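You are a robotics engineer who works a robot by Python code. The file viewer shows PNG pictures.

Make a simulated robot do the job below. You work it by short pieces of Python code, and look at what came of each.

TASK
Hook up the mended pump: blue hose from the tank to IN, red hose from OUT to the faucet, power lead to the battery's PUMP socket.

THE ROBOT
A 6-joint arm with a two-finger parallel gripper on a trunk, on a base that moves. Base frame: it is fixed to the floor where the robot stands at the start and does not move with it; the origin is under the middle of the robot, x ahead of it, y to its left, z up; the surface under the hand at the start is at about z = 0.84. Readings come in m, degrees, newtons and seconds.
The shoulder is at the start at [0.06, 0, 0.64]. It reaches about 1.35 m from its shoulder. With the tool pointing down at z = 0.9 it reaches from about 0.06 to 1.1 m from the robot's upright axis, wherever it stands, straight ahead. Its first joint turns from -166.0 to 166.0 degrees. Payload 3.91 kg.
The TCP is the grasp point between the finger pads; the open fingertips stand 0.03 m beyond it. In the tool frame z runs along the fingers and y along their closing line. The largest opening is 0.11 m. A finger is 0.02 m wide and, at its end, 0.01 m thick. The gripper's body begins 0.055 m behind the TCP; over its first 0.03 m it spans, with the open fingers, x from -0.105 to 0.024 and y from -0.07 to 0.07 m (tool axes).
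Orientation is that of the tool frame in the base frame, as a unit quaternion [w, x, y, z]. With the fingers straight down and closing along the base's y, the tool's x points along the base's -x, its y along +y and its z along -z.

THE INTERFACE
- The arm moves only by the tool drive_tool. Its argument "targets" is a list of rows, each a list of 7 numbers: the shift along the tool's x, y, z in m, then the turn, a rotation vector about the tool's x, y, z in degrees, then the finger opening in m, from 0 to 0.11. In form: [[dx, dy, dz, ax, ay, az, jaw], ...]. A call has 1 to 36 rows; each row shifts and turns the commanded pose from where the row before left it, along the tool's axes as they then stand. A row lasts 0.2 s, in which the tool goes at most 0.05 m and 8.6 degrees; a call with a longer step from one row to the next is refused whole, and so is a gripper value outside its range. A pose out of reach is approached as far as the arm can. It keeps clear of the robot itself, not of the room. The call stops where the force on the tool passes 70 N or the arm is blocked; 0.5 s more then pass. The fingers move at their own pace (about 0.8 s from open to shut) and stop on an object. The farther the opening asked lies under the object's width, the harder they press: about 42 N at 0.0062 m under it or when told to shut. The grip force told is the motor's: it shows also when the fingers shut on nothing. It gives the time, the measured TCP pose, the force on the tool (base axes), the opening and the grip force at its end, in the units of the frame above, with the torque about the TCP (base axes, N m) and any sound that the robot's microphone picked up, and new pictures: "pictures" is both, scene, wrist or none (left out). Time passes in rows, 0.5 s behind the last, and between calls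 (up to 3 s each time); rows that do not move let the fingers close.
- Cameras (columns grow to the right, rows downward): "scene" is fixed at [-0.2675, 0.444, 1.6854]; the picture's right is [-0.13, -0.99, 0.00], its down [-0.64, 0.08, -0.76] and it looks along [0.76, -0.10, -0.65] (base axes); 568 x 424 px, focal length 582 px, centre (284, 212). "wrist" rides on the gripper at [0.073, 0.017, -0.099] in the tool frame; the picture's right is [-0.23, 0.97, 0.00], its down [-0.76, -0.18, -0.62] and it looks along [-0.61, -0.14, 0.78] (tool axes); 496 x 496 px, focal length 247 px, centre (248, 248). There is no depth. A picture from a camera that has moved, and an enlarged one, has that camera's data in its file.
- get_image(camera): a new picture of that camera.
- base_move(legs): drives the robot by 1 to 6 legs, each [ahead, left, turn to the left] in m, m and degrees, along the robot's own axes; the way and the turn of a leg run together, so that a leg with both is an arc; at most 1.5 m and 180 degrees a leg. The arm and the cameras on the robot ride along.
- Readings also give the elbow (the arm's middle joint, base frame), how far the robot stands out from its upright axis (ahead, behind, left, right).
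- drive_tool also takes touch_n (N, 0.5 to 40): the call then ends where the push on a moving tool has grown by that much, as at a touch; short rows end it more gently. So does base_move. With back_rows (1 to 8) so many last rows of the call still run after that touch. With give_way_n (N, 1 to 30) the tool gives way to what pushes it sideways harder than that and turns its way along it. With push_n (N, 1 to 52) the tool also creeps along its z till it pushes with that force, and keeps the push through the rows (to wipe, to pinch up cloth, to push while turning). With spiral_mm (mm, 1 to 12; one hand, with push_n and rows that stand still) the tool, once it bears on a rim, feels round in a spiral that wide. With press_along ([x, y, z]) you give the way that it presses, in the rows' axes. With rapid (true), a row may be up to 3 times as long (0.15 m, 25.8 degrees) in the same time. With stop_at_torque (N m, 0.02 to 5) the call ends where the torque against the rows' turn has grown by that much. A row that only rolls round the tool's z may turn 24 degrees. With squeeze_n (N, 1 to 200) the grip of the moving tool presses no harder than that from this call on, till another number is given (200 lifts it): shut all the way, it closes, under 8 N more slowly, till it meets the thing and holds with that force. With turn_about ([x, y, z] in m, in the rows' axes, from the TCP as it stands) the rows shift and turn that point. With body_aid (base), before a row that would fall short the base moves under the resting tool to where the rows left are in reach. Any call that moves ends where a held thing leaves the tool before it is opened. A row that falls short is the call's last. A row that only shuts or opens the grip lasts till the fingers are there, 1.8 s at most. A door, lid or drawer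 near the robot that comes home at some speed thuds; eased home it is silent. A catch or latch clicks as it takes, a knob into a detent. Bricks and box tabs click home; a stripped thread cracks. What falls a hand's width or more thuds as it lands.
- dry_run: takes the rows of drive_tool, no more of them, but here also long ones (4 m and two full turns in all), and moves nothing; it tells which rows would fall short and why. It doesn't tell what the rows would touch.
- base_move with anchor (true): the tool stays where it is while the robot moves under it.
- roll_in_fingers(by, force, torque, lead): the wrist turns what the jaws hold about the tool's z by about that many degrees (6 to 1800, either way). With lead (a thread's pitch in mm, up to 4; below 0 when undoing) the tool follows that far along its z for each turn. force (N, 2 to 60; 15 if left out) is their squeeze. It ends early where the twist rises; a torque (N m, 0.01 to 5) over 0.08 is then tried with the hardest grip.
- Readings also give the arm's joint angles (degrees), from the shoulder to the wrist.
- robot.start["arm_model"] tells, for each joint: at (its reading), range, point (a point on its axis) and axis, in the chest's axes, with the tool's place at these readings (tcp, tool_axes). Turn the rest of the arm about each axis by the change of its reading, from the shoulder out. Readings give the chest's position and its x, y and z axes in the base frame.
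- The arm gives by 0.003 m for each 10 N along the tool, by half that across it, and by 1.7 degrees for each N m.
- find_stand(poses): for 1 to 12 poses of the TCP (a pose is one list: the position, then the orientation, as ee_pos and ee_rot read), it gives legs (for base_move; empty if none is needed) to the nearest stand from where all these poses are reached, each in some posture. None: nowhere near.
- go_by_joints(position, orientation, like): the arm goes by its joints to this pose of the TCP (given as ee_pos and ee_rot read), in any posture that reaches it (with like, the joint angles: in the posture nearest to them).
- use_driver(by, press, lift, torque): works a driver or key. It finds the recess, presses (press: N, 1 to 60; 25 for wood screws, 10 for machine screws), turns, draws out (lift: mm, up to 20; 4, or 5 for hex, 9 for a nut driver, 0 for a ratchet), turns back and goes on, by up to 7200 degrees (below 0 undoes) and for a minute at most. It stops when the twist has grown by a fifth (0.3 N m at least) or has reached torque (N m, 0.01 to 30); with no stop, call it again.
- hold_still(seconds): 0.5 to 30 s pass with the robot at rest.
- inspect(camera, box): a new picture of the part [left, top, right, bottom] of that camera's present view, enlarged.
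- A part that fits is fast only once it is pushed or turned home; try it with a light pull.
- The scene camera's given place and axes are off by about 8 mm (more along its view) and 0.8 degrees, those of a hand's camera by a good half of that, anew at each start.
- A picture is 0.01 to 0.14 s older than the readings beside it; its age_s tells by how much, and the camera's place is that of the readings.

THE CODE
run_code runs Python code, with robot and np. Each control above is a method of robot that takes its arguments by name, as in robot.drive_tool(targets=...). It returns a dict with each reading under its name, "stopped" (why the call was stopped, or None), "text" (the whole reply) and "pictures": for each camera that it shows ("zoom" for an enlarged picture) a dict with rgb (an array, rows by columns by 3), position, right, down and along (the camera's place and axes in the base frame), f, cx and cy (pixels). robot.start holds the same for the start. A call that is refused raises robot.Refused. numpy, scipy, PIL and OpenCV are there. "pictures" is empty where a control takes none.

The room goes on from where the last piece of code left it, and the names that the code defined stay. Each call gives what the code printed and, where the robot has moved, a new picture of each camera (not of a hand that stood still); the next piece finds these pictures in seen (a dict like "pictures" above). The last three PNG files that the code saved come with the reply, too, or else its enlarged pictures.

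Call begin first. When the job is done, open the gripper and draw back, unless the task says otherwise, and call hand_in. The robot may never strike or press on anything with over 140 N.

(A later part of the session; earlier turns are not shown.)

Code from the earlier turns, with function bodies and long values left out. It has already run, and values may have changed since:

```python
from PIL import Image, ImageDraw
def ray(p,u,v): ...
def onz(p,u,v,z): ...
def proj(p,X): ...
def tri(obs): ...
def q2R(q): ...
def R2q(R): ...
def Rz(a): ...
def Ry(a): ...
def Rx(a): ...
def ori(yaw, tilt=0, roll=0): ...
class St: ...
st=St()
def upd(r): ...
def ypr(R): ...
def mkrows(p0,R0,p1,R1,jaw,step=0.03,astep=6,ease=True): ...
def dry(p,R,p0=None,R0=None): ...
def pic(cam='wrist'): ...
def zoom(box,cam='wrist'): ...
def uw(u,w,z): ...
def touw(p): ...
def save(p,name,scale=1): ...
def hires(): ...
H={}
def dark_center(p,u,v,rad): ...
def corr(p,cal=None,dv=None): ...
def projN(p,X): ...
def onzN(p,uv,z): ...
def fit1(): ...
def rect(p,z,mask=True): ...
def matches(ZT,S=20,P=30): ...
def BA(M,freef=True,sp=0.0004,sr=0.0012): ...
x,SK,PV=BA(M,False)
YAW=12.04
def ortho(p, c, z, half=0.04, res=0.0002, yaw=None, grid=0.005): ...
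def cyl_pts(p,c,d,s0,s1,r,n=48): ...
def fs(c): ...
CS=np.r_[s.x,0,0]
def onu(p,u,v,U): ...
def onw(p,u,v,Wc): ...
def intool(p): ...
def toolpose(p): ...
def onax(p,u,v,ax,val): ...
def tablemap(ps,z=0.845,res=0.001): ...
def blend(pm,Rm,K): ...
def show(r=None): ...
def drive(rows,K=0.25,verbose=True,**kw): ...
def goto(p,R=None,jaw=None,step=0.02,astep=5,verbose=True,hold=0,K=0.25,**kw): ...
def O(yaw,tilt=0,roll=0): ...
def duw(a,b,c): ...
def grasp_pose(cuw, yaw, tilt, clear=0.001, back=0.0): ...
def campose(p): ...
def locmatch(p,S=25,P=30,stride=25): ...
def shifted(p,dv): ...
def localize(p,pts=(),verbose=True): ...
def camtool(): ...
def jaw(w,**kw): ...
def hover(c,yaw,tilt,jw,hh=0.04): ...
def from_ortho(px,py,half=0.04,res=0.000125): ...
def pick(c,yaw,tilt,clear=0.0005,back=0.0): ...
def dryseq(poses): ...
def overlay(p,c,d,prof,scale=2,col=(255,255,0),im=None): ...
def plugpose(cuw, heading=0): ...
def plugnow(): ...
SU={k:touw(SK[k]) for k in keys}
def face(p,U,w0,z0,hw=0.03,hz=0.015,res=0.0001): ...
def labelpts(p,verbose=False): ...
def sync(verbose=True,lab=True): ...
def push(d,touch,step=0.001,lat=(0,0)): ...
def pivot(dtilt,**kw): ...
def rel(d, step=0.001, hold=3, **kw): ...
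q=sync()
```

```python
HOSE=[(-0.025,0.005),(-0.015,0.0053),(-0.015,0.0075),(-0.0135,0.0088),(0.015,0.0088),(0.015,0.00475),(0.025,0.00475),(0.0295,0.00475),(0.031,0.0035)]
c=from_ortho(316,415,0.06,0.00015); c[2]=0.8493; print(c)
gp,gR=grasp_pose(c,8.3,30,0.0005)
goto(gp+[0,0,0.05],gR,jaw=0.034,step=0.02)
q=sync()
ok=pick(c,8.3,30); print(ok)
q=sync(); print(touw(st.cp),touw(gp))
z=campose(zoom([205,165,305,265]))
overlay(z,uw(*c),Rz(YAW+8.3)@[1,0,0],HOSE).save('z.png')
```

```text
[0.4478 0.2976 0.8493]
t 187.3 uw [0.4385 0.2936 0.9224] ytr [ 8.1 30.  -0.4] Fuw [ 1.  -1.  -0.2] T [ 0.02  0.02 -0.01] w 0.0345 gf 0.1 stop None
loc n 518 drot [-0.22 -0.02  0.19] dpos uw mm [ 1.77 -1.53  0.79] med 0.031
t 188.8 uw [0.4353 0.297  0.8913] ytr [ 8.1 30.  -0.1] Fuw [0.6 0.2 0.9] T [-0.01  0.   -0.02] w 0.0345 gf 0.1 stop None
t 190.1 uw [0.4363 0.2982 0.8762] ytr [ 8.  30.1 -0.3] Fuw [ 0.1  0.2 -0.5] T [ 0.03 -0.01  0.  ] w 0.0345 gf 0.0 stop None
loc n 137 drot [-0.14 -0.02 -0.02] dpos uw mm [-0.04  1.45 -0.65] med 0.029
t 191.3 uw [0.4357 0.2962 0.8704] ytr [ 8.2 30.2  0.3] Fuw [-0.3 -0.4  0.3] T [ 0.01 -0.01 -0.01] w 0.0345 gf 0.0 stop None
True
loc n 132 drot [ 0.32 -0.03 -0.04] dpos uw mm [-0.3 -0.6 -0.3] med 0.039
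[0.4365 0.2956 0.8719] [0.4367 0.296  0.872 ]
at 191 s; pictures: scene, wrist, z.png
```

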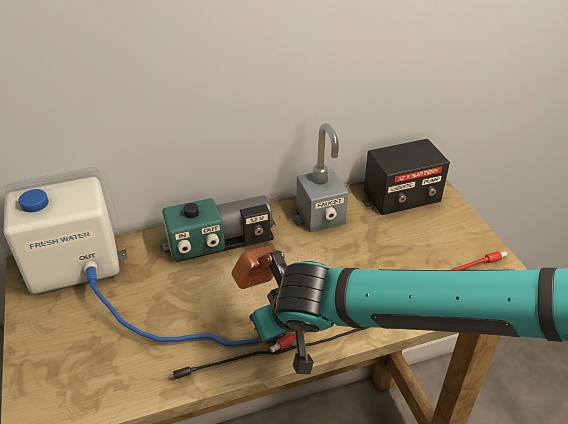

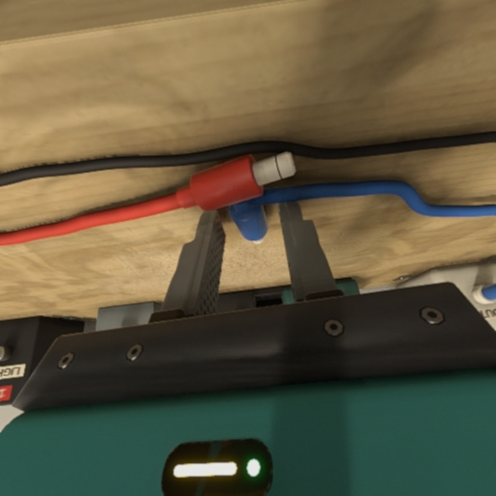

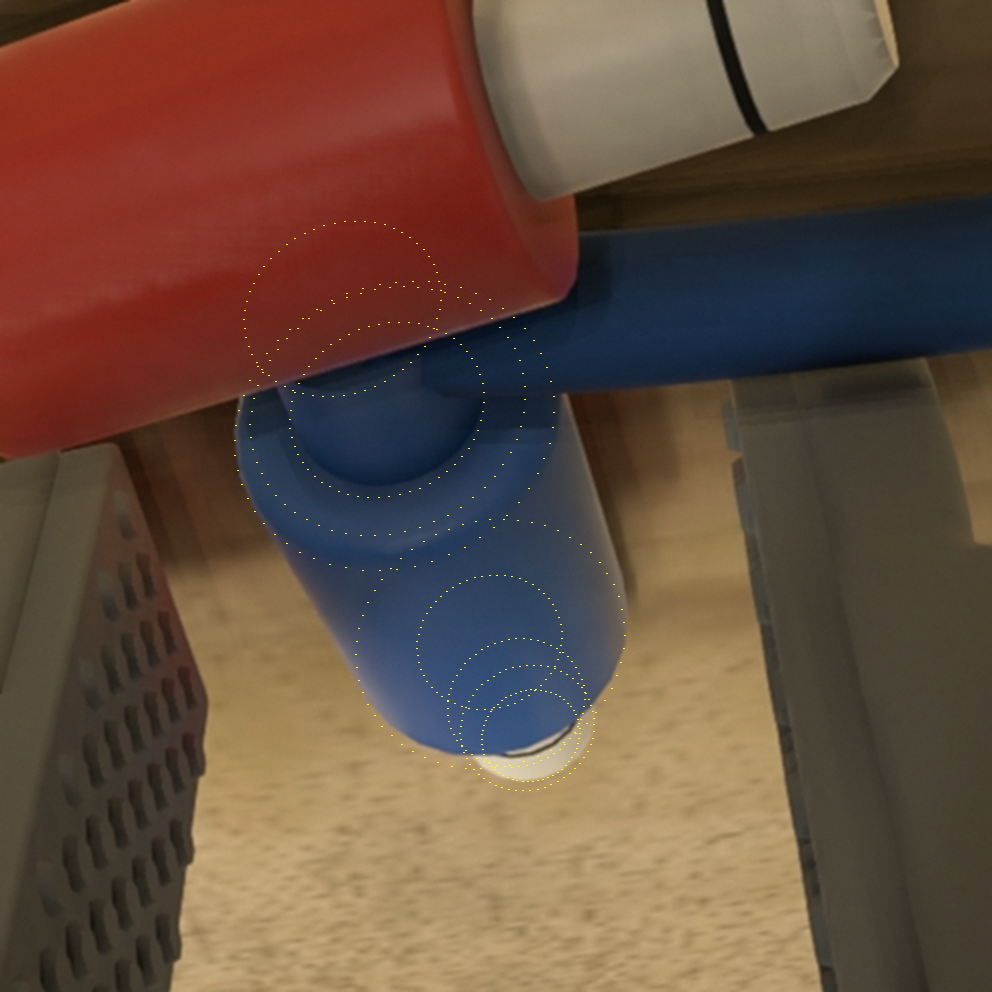

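```python
jaw(0.0)
q=sync()
st.pc=st.cR.T@(uw(*c)-[0,0,0.0005]-st.cp); st.pd=st.cR.T@(Rz(YAW+8.3)@[1,0,0]); print(st.pc,st.pd)
st.pc[1]=0.0003; st.pd[1]=0; st.pd/=np.linalg.norm(st.pd)
goto(st.cp+uw(0.012,0.005,0.015),step=0.004)
goto(*plugpose([0.51,0.335,0.895],5),step=0.01)
zi=intool(zoom([205,165,305,265]))
overlay(zi,st.pc,st.pd,HOSE).save('z.png')
```

```text
t 191.8 uw [0.4359 0.2966 0.8712] ytr [ 8.2 30.1  0.2] Fuw [-0.4  0.3 -0.1] T [0.   0.   0.02] w 0.0163 gf 42.4 stop None
    ['mean force: [0.14, -0.4, 0.22]']
loc n 154 drot [-0.04  0.07  0.01] dpos uw mm [-0.05  0.55  0.02] med 0.028
[ 0.0016 -0.0003  0.0256] [-0.8655  0.0006  0.5009]
t 193.2 uw [0.4482 0.3017 0.8867] ytr [ 8.2 30.1  0.2] Fuw [ 0.1  0.5 -0.6] T [-0.03  0.03 -0.01] w 0.0163 gf 41.9 stop None
t 195.3 uw [0.4976 0.3349 0.9186] ytr [ 5.1 30.3 -0.4] Fuw [-0.6 -0.5 -0.2] T [ 0.    0.01 -0.02] w 0.0163 gf 41.9 stop None
at 195 s; pictures: scene, wrist, z.png
```

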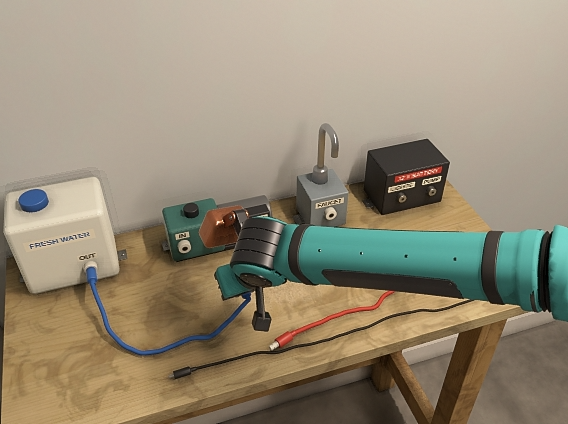

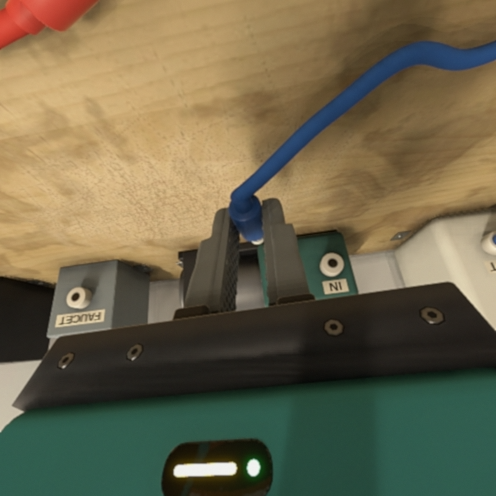

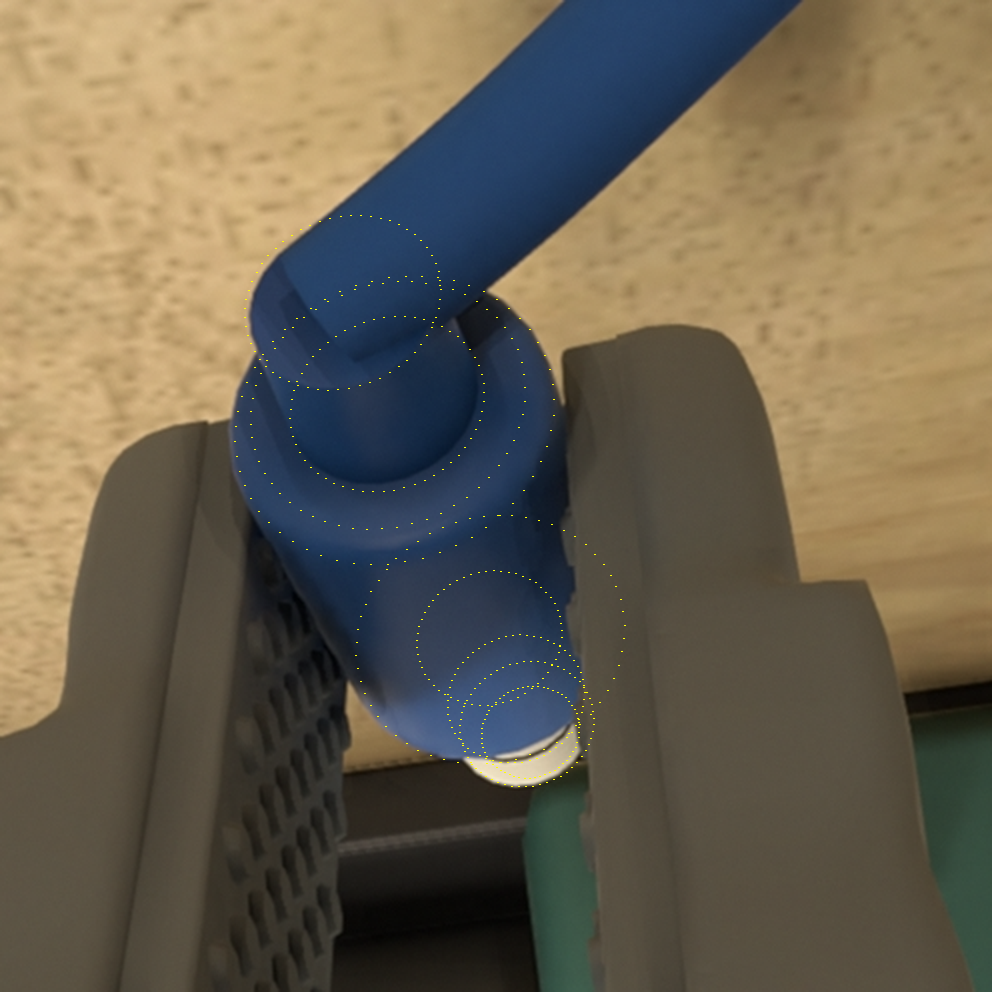

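```python
def tipnow(L=0.031):
    c_,d_=plugnow(); return c_+d_*L
def lineup(k,L,gap=0.005,n=3,tol=0.0004):
    tgt=SU[k]+[-L-gap,0,0]
    for i in range(n):
        goto(*plugpose(tgt,0),step=0.005,K=0,hold=2,touch_n=5) if i else goto(*plugpose(tgt,0),step=0.005,K=0,hold=2)
        q=sync(); e=tipnow(L)-SU[k]; print('tip-socket mm',np.round(e*1000,2),'dir',plugnow()[1])
        if np.hypot(e[1],e[2])<tol: break
    return e
goto(*plugpose([0.565,0.39,0.895],0),step=0.01)
goto(*plugpose(SU['IN']+[-0.031-0.02,0,0.002],0),step=0.008)
q=sync()
e=lineup('IN',0.031)
z2=campose(zoom([205,175,305,275])); 
im=overlay(z2,st.cp+st.cR@st.pc,st.cR@st.pd,HOSE)
overlay(z2,SK['IN'],uw(1,0,0),[(0,0.012),(0,0.0052)],im=im,col=(255,0,0)).save('z.png')
```

```text
t 197.6 uw [0.5524 0.3881 0.9174] ytr [-0.2 29.9  0. ] Fuw [ 0.1 -0.8  0.2] T [-0.04  0.04 -0.04] w 0.0163 gf 42.0 stop None
t 199.2 uw [0.5912 0.413  0.9141] ytr [-0.2 29.9 -0.1] Fuw [-0.1 -1.7 -0.5] T [-0.02 -0.03 -0.03] w 0.0163 gf 42.0 stop None
loc n 130 drot [-0.01  0.2  -0.05] dpos uw mm [ 0.1  -0.13  0.23] med 0.024
   labels 7 res px [0.07 0.14]
t 200.6 uw [0.6061 0.4126 0.911 ] ytr [-0.1 30.3 -0.3] Fuw [ 0.5 -0.1 -0.6] T [0.02 0.01 0.02] w 0.0163 gf 42.0 stop None
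    ['mean force: [0.16, -0.42, -0.22]']
loc n 147 drot [-0.14 -0.23 -0.05] dpos uw mm [ 1.01 -0.07 -0.85] med 0.026
   labels 7 res px [0.11 0.1 ]
tip-socket mm [-3.78 -0.43 -0.27] dir [ 1.     -0.0009  0.0034]
t 201.3 uw [0.6054 0.4129 0.9115] ytr [-0.1 30.3 -0.3] Fuw [-0.  -0.7  0. ] T [-0.01 -0.02  0.  ] w 0.0163 gf 42.2 stop None
    ['mean force: [-0.08, -0.49, -0.25]']
loc n 146 drot [-0.12 -0.24 -0.05] dpos uw mm [-0.38  0.56 -0.17] med 0.029
   labels 9 res px [0.62 0.35]
tip-socket mm [-5.14  0.22  0.45] dir [ 1.     -0.0009  0.0036]
t 202.1 uw [0.6055 0.4126 0.9119] ytr [-0.2 29.9  0.4] Fuw [-0.9 -0.8 -0.7] T [-0.04 -0.02  0.04] w 0.0163 gf 42.0 stop None
    ['mean force: [0.18, -1.01, 0.39]']
loc n 147 drot [ 0.34  0.24 -0.04] dpos uw mm [-0.06 -0.23  1.16] med 0.024
   labels 7 res px [0.05 0.08]
tip-socket mm [-5.27  0.12  0.59] dir [ 1.     -0.0008 -0.0029]
at 202 s; pictures: scene, wrist, z.png
```

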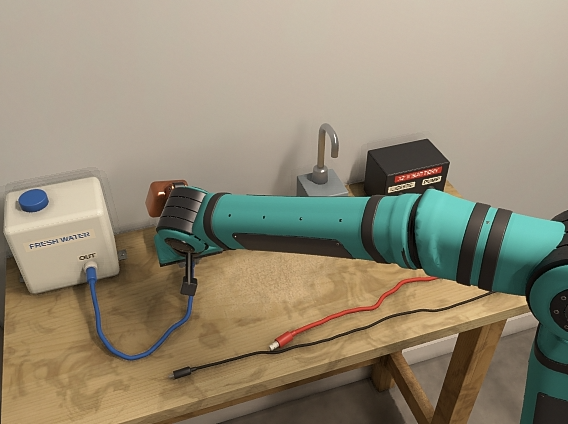

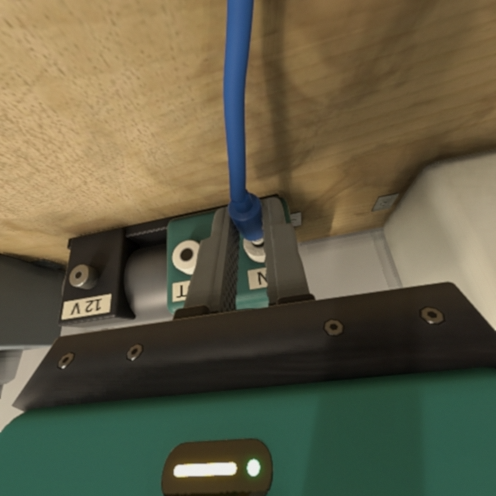

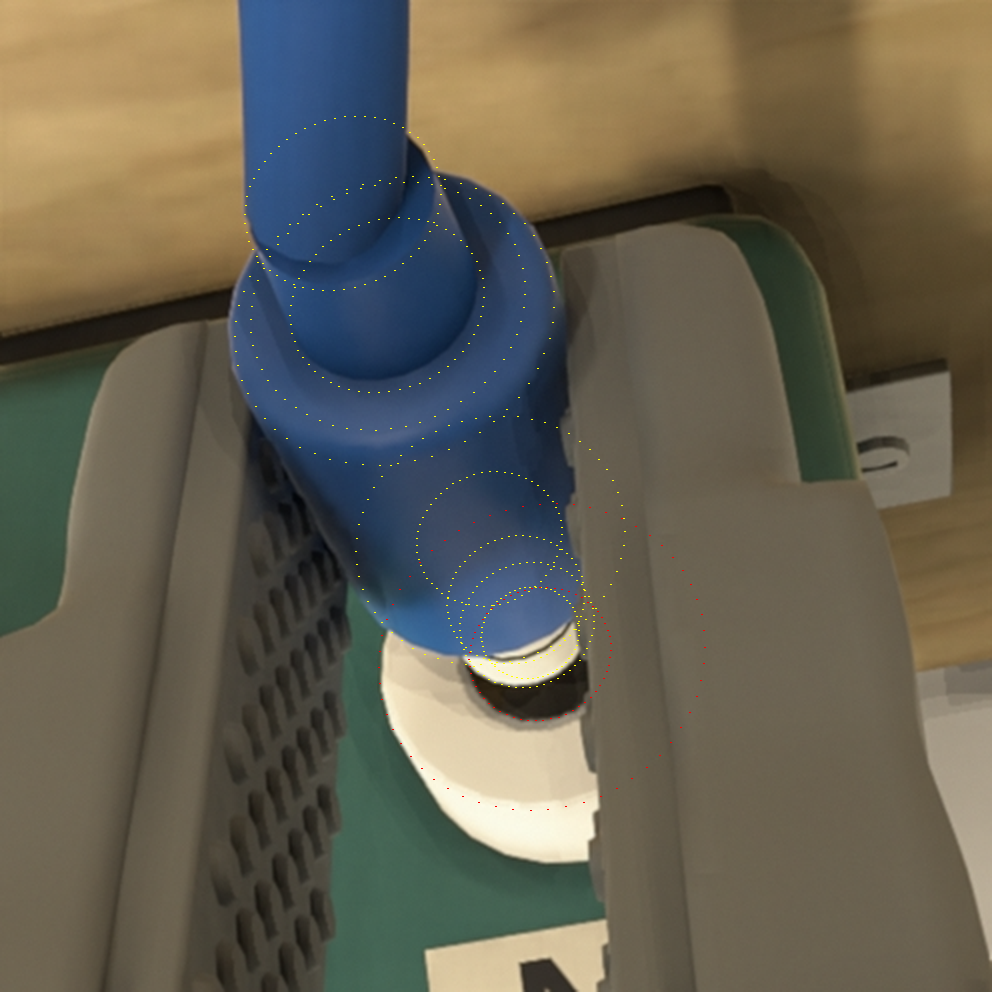

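```python
r=push(0.019,6,lat=(-0.0001,-0.0006))
q=sync(); print(plugnow(),np.round((tipnow()-SU['IN'])*1000,2))
z2=campose(zoom([205,175,305,275])); 
im=overlay(z2,st.cp+st.cR@st.pc,st.cR@st.pd,HOSE[:5])
overlay(z2,SK['IN'],uw(1,0,0),[(0,0.012)],im=im,col=(255,0,0)).save('z.png')
```

```text
t 206.3 uw [0.624  0.4128 0.9113] ytr [-0.1 29.8  0.3] Fuw [-4.6 -1.2 -1.8] T [-0.06  0.19  0.01] w 0.0163 gf 41.2 stop None
loc n 148 drot [-0.12  0.21 -0.03] dpos uw mm [-1.63  0.18  0.03] med 0.026
   labels 11 res px [0.6  0.19]
(array([0.6355, 0.4131, 0.888 ]), array([ 1.    , -0.0012, -0.0069])) [11.81  0.04 -0.59]
at 206 s; pictures: scene, wrist, z.png
```

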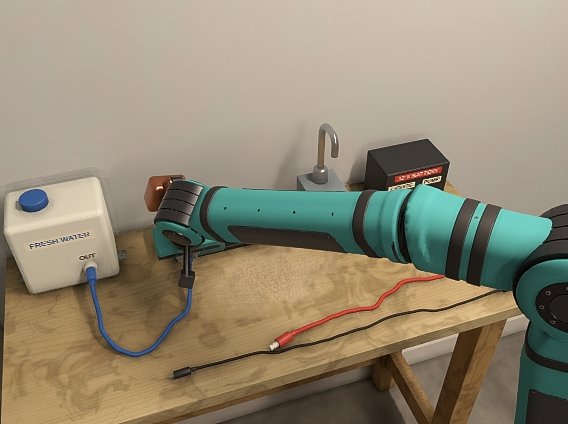

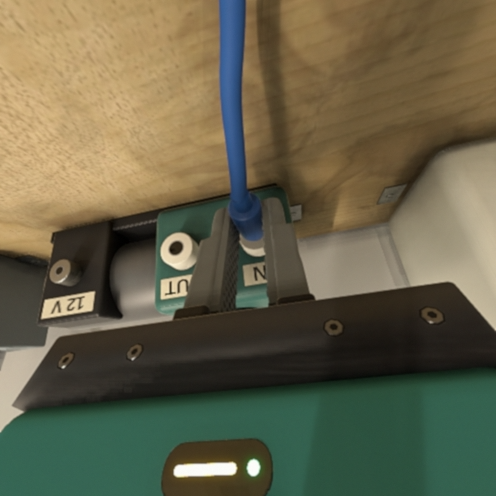

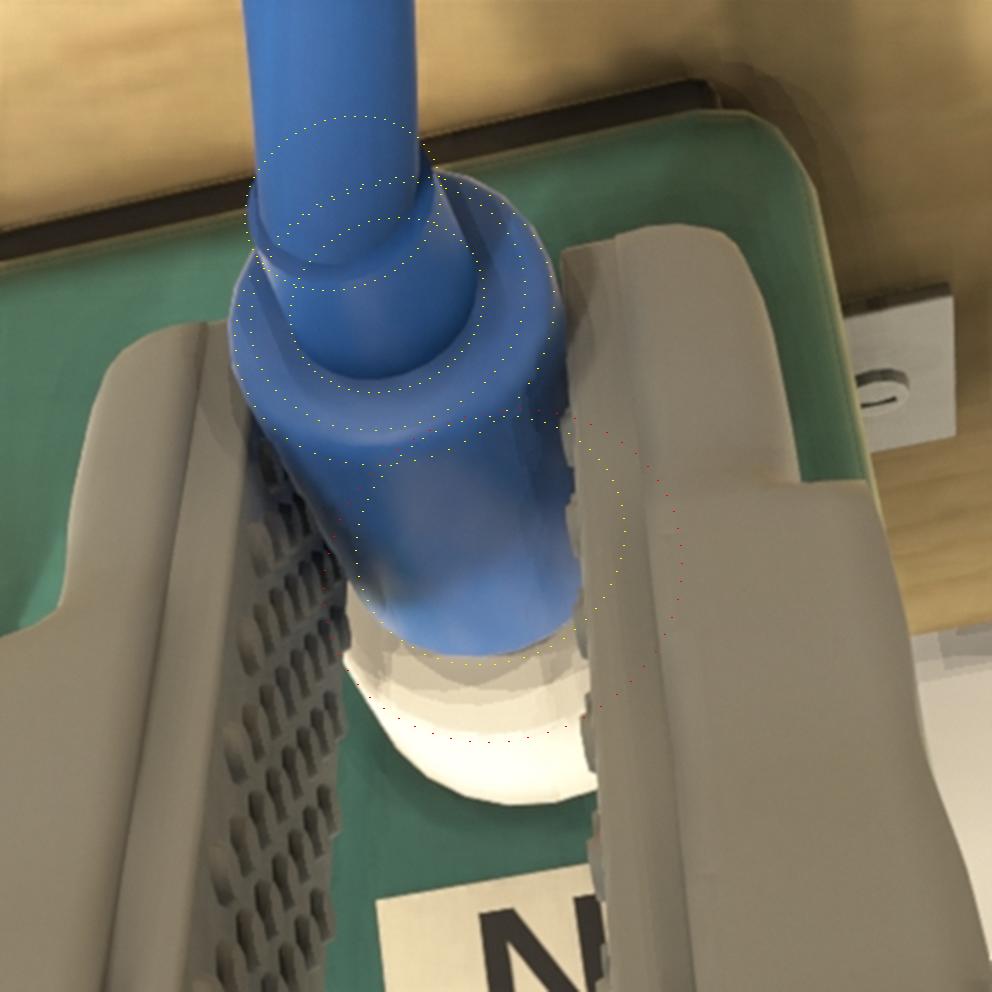

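```python
r=rel([0.0115,0,0],touch_n=22)
q=sync(); print(plugnow(),np.round((tipnow()-SU['IN'])*1000,2))
z2=campose(zoom([205,175,305,275])); 
im=overlay(z2,st.cp+st.cR@st.pc,st.cR@st.pd,HOSE[:5])
overlay(z2,SK['IN'],uw(1,0,0),[(0,0.012)],im=im,col=(255,0,0)).save('z.png')
```

```text
t 209.5 uw [0.6305 0.4128 0.9119] ytr [-0.1 29.3  0.1] Fuw [-21.9  -0.9   2.6] T [-0.07  0.37 -0.07] w 0.0163 gf 42.4 stop None
    ['mean force: [-21.16, -6.17, 2.51]', 'heard: snap']
loc n 140 drot [-0.15  0.46  0.02] dpos uw mm [ 1.18 -0.1   0.25] med 0.033
   labels 13 res px [0.47 0.34]
(array([0.6424, 0.4131, 0.8881]), array([ 0.9999, -0.0008, -0.0152])) [18.7   0.03 -0.7 ]
at 210 s; pictures: scene, wrist, z.png
```

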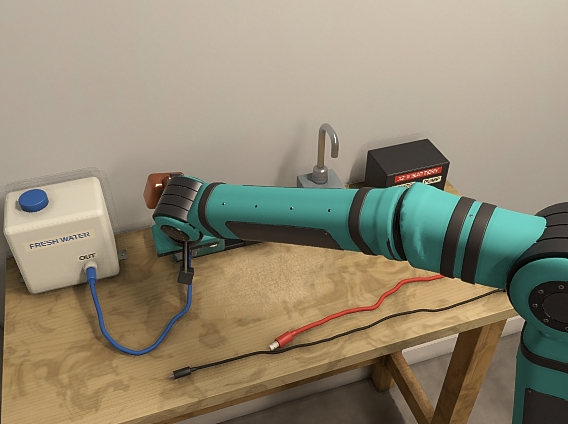

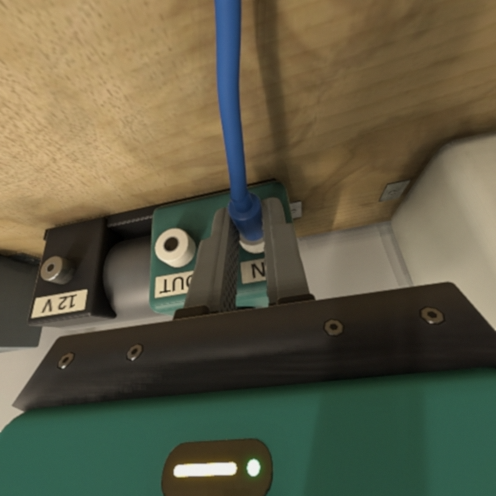

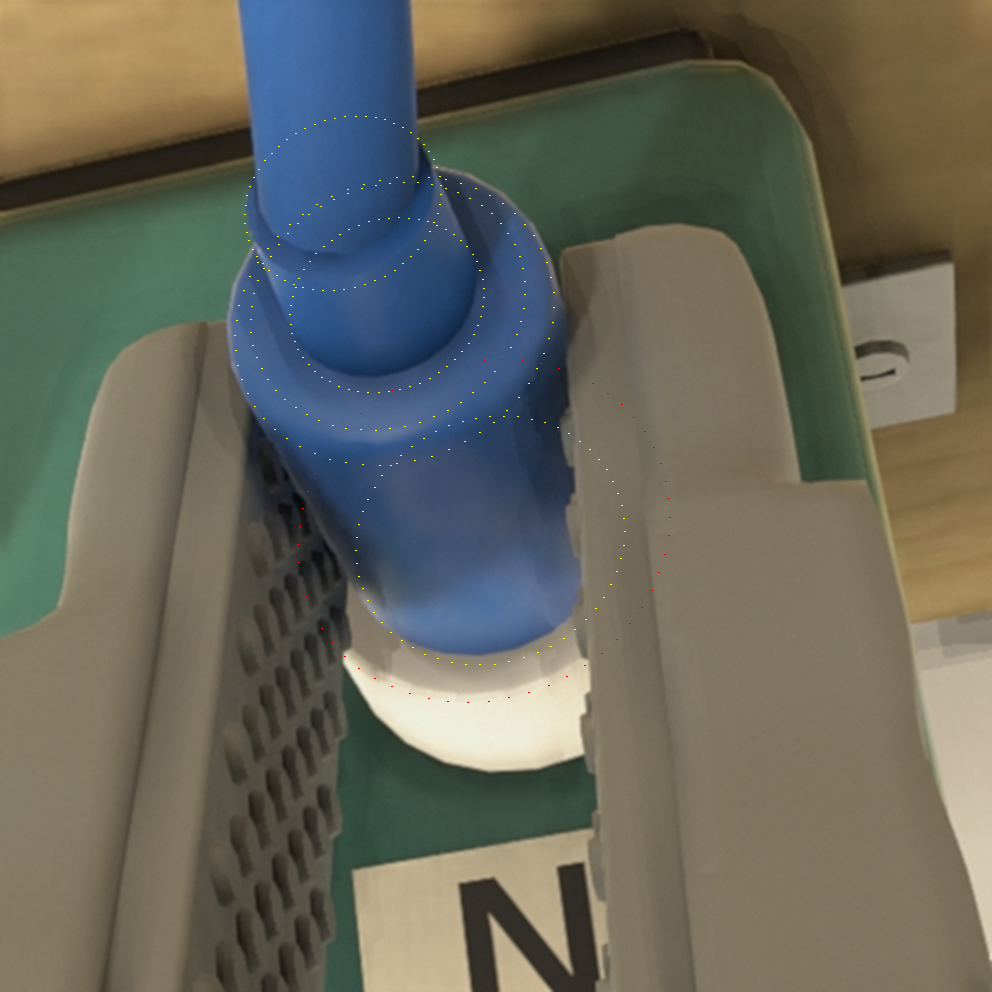

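```python
r=rel([-0.0075,0,0.0005])
q=sync(); print(plugnow())
```

```text
t 211.8 uw [0.6301 0.4128 0.9114] ytr [-0.2 30.   0.4] Fuw [ 4.5 -1.6  1.2] T [-0.06 -0.09  0.01] w 0.0163 gf 41.5 stop None
    ['mean force: [3.08, -0.26, 1.81]']
loc n 137 drot [ 0.29 -0.82 -0.08] dpos uw mm [ 0.21 -0.04 -2.36] med 0.043
   labels 13 res px [0.33 0.15]
(array([0.6424, 0.4131, 0.8878]), array([ 1.    , -0.0022, -0.0001]))
at 212 s; pictures: scene, wrist, 466_zoom.png, 467_zoom.png, 468_zoom.png
```

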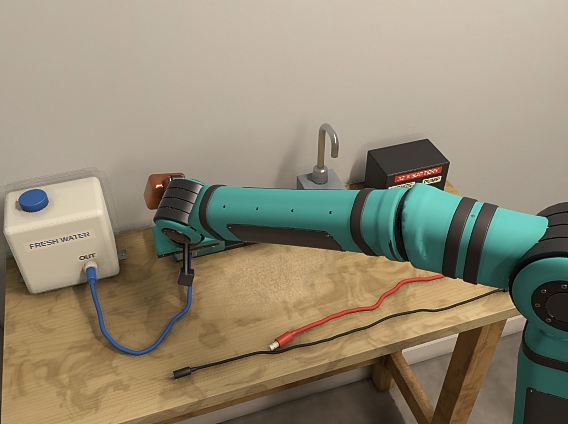

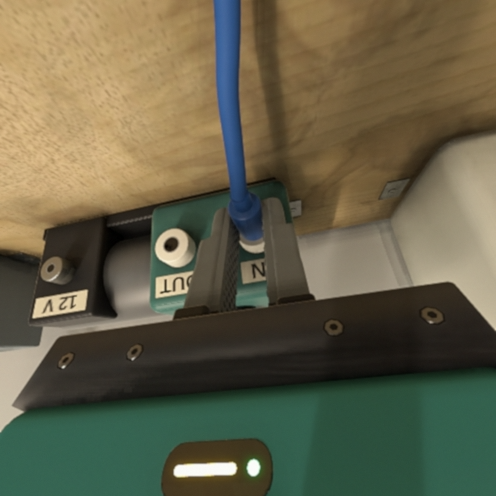

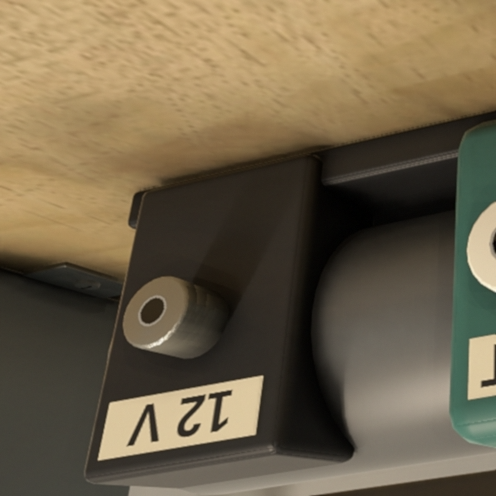

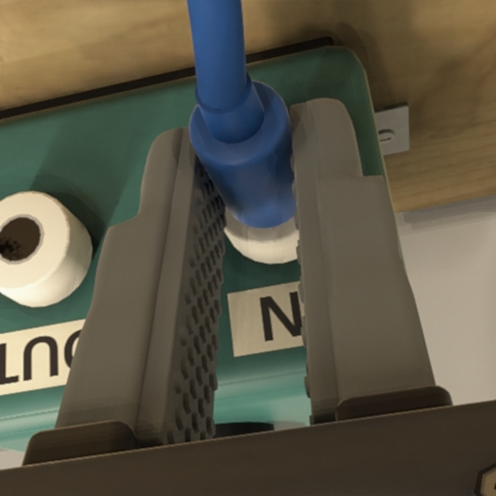

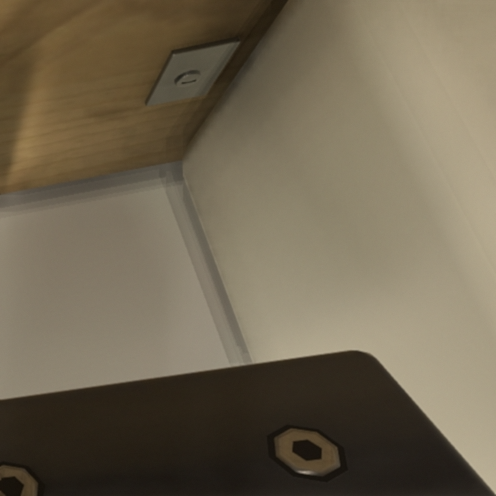

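```python
r=rel([-0.001,0,0.0003]); r=rel([0.002,0,0])
jaw(0.036); blend(st.p,st.R,1.0)
goto(st.cp-st.cR[:,2]*0.02+[0,0,0.012],step=0.006,touch_n=5)
goto(st.cp+uw(-0.04,0.0,0.06),O(0,30),step=0.015)
goto(uw(0.50,0.30,1.02),O(90,0),step=0.02,astep=6)
q=sync(); H['q']=q
def tool_in_scene():
    S_=corr(pic('scene'),CS); a=proj(S_,st.cp+st.cR@[-0.04,0,-0.06]); z=corr(zoom([a[0]-80,a[1]-60,a[0]+80,a[1]+60],'scene'),CS)
    t=dict(z); t.update(position=st.cR.T@(z['position']-st.cp),right=st.cR.T@z['right'],down=st.cR.T@z['down'],along=st.cR.T@z['along']); return t
B1=tool_in_scene()
goto(uw(0.47,0.30,1.02),O(80,0,-35),step=0.02,astep=6); sync()
B2=tool_in_scene()
def gridim(B,y):
    im=Image.fromarray(B['rgb']).resize((1136,848),Image.LANCZOS); dr=ImageDraw.Draw(im)
    for xx in np.arange(-0.14,0.021,0.02):
        a=[tuple(2*proj(B,[xx,y,zz])) for zz in(-0.16,0.02)]; dr.line(a,fill=(255,255,0) if abs(xx)>1e-6 else (255,0,0)); dr.text(a[0],'%d'%round(xx*1000),fill=(0,0,255))
    for zz in np.arange(-0.16,0.021,0.02):
        a=[tuple(2*proj(B,[xx,y,zz])) for xx in(-0.14,0.02)]; dr.line(a,fill=(255,255,0)); dr.text(a[0],'%d'%round(zz*1000),fill=(0,0,255))
    return im
gridim(B1,0.04).save('b1.png'); gridim(B2,0.04).save('b2.png'); print(B1['position'],B2['position'])
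```

```text
t 212.9 uw [0.63   0.4148 0.9107] ytr [-0.2 30.5  0.3] Fuw [ 7.8 -0.   2.6] T [-0.03 -0.25  0.02] w 0.016 gf 41.9 stop None
    ['mean force: [7.42, 1.45, 1.71]']
t 214.4 uw [0.63   0.4149 0.911 ] ytr [-0.2 30.   0.3] Fuw [ 0.9 -0.6  0. ] T [-0.03  0.01 -0.02] w 0.016 gf 41.8 stop None
    ['mean force: [1.29, -0.54, -0.47]']
t 215.0 uw [0.6286 0.4137 0.9104] ytr [-0.1 30.   0.2] Fuw [ 0.2  0.7 -0.2] T [0.04 0.02 0.01] w 0.0359 gf 0.1 stop None
    ['mean force: [-0.08, -0.46, -0.38]']
t 216.7 uw [0.6202 0.4119 0.9404] ytr [-0.1 29.9  0.3] Fuw [-0.6  0.1 -0.4] T [0.01 0.02 0.  ] w 0.0359 gf 0.1 stop None
t 218.2 uw [0.5799 0.4113 1.0009] ytr [-0.2 29.9  0.3] Fuw [-0.6  0.4  0.7] T [-0.03  0.02  0.  ] w 0.0359 gf 0.0 stop None
t 221.9 uw [0.5017 0.2998 1.0213] ytr [90.4 -0.1 -0.4] Fuw [ 0.3 -0.3  0.7] T [0.03 0.   0.02] w 0.0359 gf 0.1 stop None
loc n 348 drot [ 0.15 -0.13  0.16] dpos uw mm [1.42 0.38 0.52] med 0.017
   labels 14 res px [0.13 0.12]
t 223.8 uw [0.4704 0.2998 1.0204] ytr [ 80.1  -0.1 -34.8] Fuw [1.1 0.5 0.8] T [-0.01  0.01 -0.03] w 0.0359 gf 0.0 stop None
loc n 261 drot [-0.22  0.33 -0.1 ] dpos uw mm [ 0.69 -1.37  0.57] med 0.016
   labels 6 res px [0.14 0.1 ]
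[-0.1876  0.6692 -0.6653] [-0.0681  0.1696 -0.9237]
at 224 s; pictures: scene, wrist, b1.png, b2.png
```

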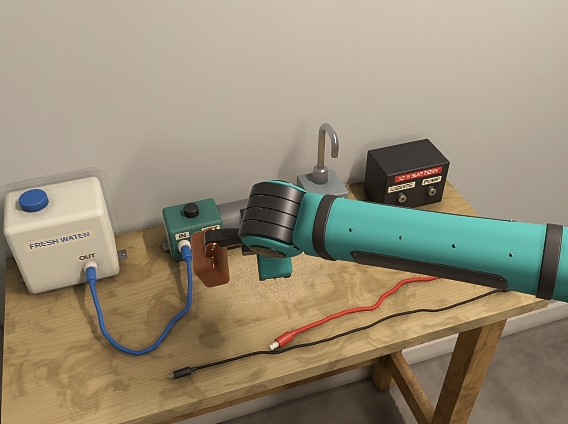

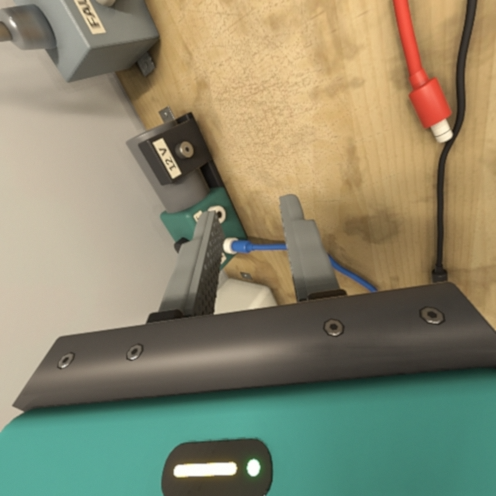

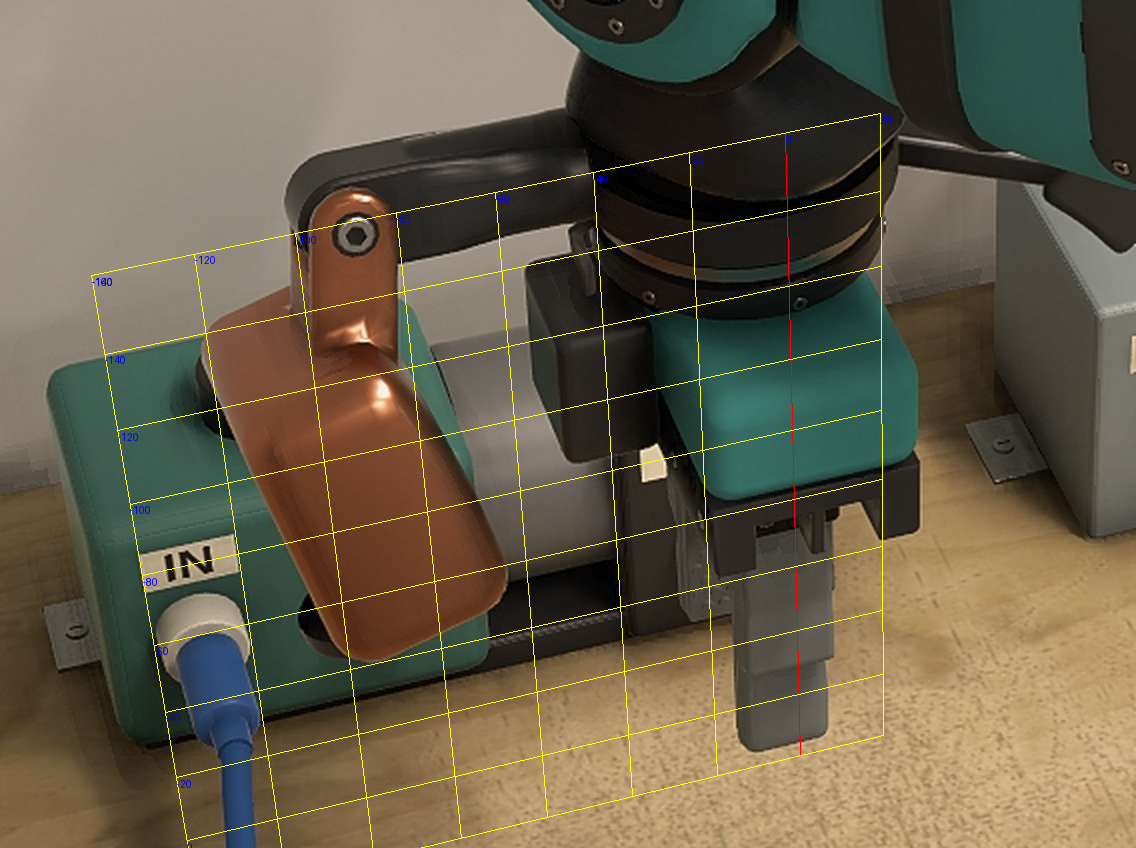

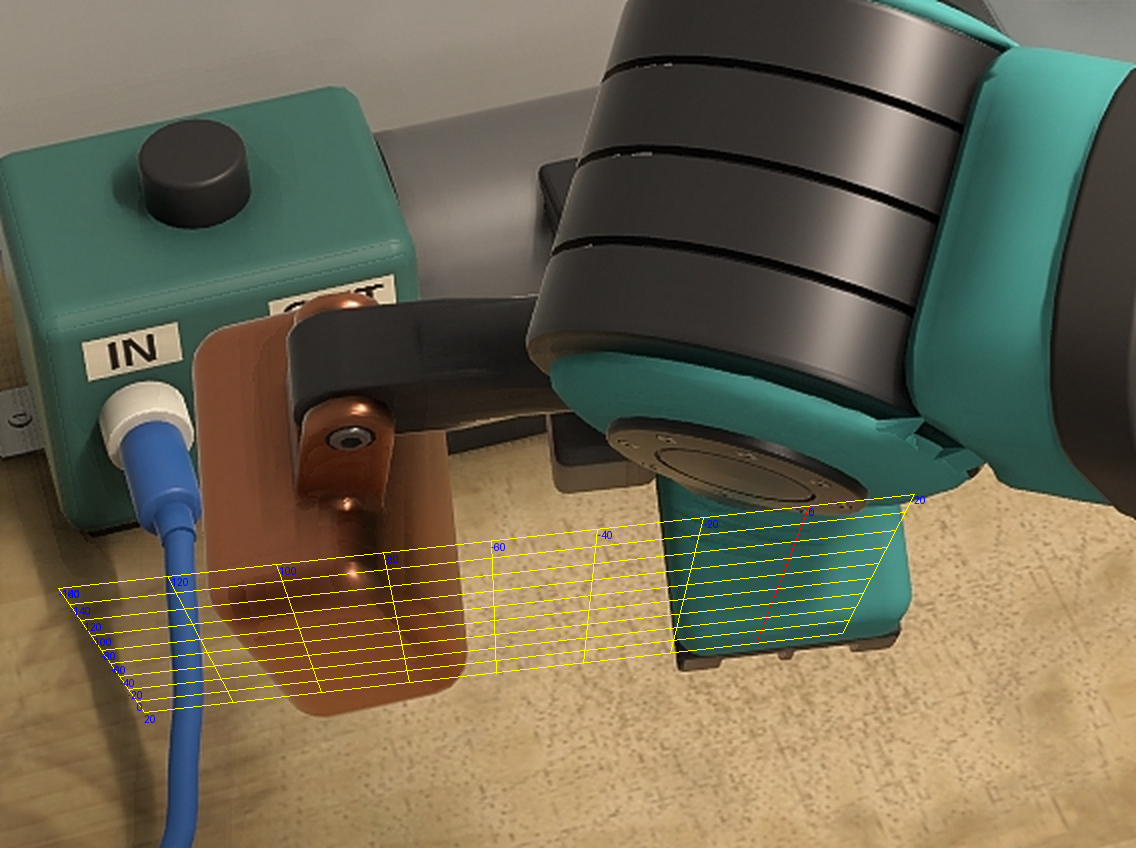

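```python
print(onax(B2,200/2,350/2,2,-0.105),onax(B2,270/2,318/2,2,-0.105),onax(B2,320/2,715/2,2,-0.045))
goto(uw(0.45,0.28,1.0),O(100,10),step=0.02,astep=6)
c0=np.array([0.45,0.285,0.8493])+np.array([0.06-647*0.00015,0.06-367*0.00015,0]); print(c0)
q=hover(c0,103,12,0.034,0.045)
```

```text
[-0.1135 -0.0145 -0.105 ] [-0.099  -0.0196 -0.105 ] [-0.0985  0.0536 -0.045 ]
t 226.6 uw [0.4482 0.2801 0.9985] ytr [100.2  10.4  -0.3] Fuw [ 0.1  0.1 -0.4] T [ 0.04 -0.01  0.04] w 0.0359 gf 0.1 stop None
[0.413  0.2899 0.8493]
t 228.0 uw [0.4144 0.2861 0.9182] ytr [103.   11.8   0. ] Fuw [ 0.1 -0.  -0.6] T [0.04 0.04 0.  ] w 0.0339 gf 0.1 stop None
loc n 206 drot [-0.16  0.1   0.05] dpos uw mm [ 0.78  1.15 -0.27] med 0.018
at 228 s; pictures: scene, wrist, o.png, h.png
```

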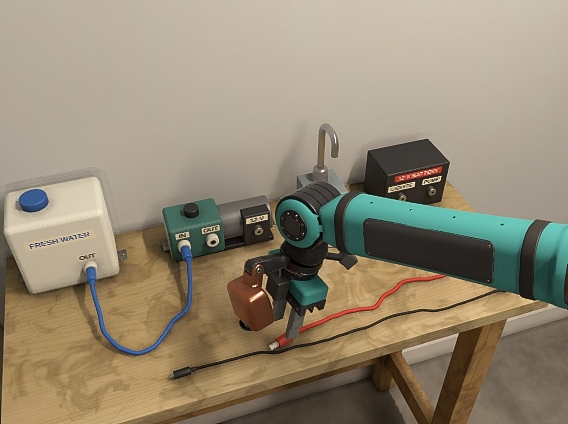

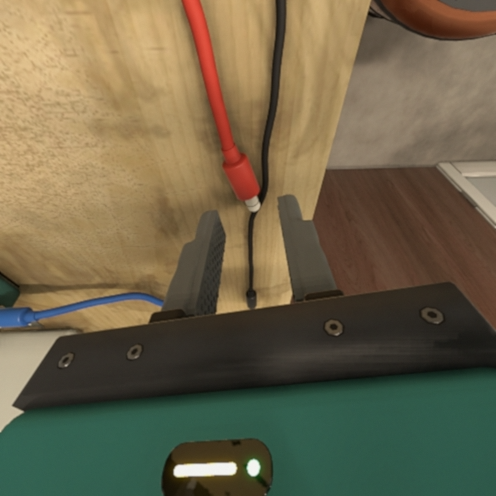

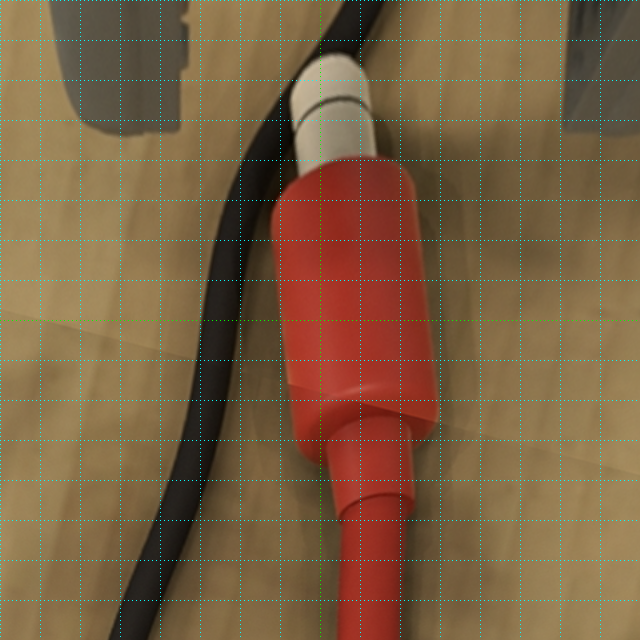

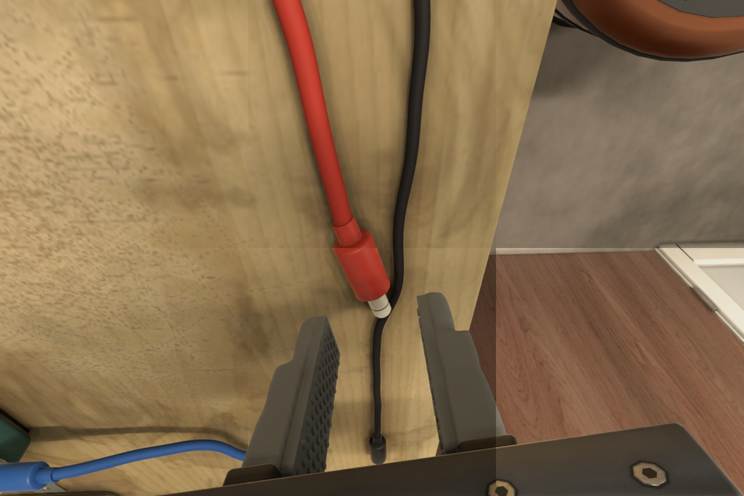

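```python
c=from_ortho(355,313); print(c)
ok=pick(c,109,2,clear=0.0052); print(ok)
q=sync(); print(touw(st.cp))
if ok:
    jaw(0.0)
    zi=zoom([195,165,315,285]); save(zi,'z.png',1.5)
    goto(st.cp+uw(0.003,0,0.02),step=0.004)
```

```text
[0.417  0.2918 0.8493]
t 229.2 uw [0.417  0.2912 0.8964] ytr [109.1   2.1  -0.4] Fuw [-0.1 -0.3 -0.2] T [-0.02  0.02  0.  ] w 0.0339 gf 0.0 stop None
t 230.5 uw [0.4166 0.2919 0.88  ] ytr [109.1   2.1  -0.3] Fuw [-0.5  0.  -0.3] T [-0.02  0.   -0.03] w 0.0339 gf 0.1 stop None
loc n 143 drot [ 0.14 -0.08  0.22] dpos uw mm [-0.21 -0.34 -0.25] med 0.021
t 231.5 uw [0.4173 0.2915 0.8763] ytr [108.6   2.2  -0.3] Fuw [-0.2  0.2  1. ] T [-0.01  0.01  0.02] w 0.0339 gf 0.0 stop None
True
loc n 123 drot [ 0.12 -0.01 -0.24] dpos uw mm [ 0.18 -0.06  0.95] med 0.027
[0.4179 0.2911 0.8771]
t 232.1 uw [0.4171 0.2914 0.8761] ytr [108.6   2.1  -0.2] Fuw [ 0.2 -0.6  0.4] T [-0.   -0.01  0.  ] w 0.0164 gf 41.9 stop None
    ['mean force: [0.23, -0.03, 0.27]']
t 233.7 uw [0.4213 0.2921 0.8961] ytr [108.6   2.1  -0.2] Fuw [ 0.1 -0.5 -0.1] T [0.02 0.07 0.02] w 0.0164 gf 41.5 stop None
at 234 s; pictures: scene, wrist, z.png
```

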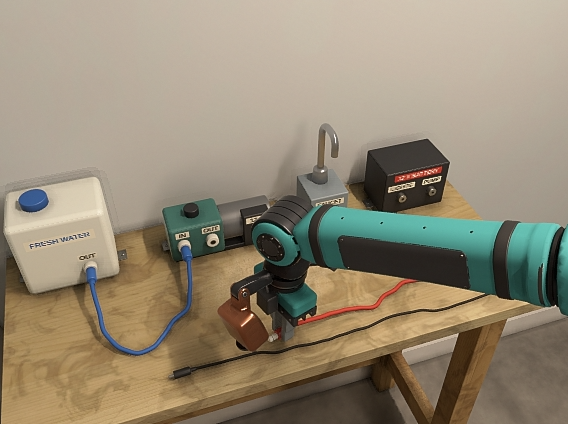

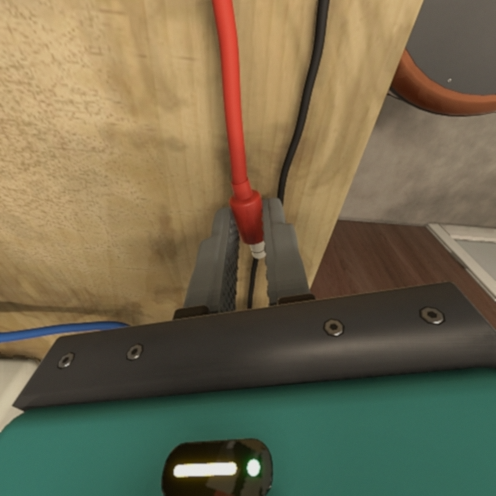

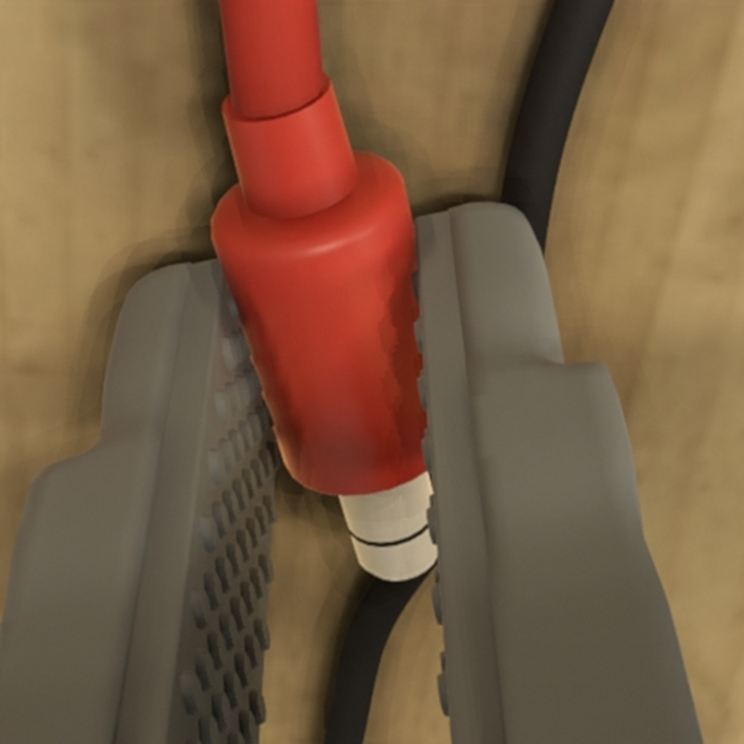

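```python
goto(uw(0.53,0.285,0.90),O(72,2),step=0.012,astep=4)
goto(uw(0.545,0.29,0.885),O(68,2),step=0.006,astep=2)
goto(uw(0.545,0.29,0.876),step=0.0015,touch_n=2.5)
jaw(0.036)
goto(st.cp+uw(0,0,0.05),step=0.012)
q=hover(np.array([0.545,0.29,0.8493]),68,28,0.036,0.05)
```

```text
t 236.1 uw [0.5277 0.2839 0.8988] ytr [72.3  2.   0. ] Fuw [ 0.3  0.3 -0.5] T [0.04 0.   0.02] w 0.0164 gf 41.9 stop None
t 237.6 uw [0.545  0.2906 0.8847] ytr [68.3  1.9 -0.2] Fuw [ 0.3  0.6 -0.1] T [-0.01  0.02 -0.04] w 0.0164 gf 42.1 stop None
t 239.7 uw [0.5439 0.2898 0.877 ] ytr [68.3  1.9 -0.2] Fuw [1.6 0.1 1.7] T [ 0.   -0.03  0.01] w 0.0164 gf 42.1 stop stopped in row 6: the force on the tool changed by as much as was asked; the commanded pose now lies on the row's line, as far along as the tool got
    ["stopped in row 6: the force on the tool changed by as much as was asked; the commanded pose now lies on the row's line, as far along as the tool got"]
t 240.2 uw [0.5457 0.2893 0.8776] ytr [68.3  1.7 -0.3] Fuw [ 0.5 -0.  -0.9] T [-0.   -0.01  0.01] w 0.0364 gf 0.0 stop None
    ['mean force: [0.15, -0.2, 0.69]']
t 241.7 uw [0.5435 0.2896 0.9267] ytr [68.3  1.7 -0.3] Fuw [-0.4 -0.  -0.7] T [-0.03  0.02  0.02] w 0.0364 gf 0.1 stop None
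t 243.4 uw [0.5425 0.2797 0.9225] ytr [67.8 28.2  0.3] Fuw [-0.1 -0.1  0.5] T [0.04 0.02 0.01] w 0.0364 gf 0.1 stop None
loc n 297 drot [ 0.12  0.25 -0.09] dpos uw mm [ 1.6  -0.75 -0.14] med 0.029
   labels 11 res px [0.21 0.1 ]
at 243 s; pictures: scene, wrist, o.png, h.png
```

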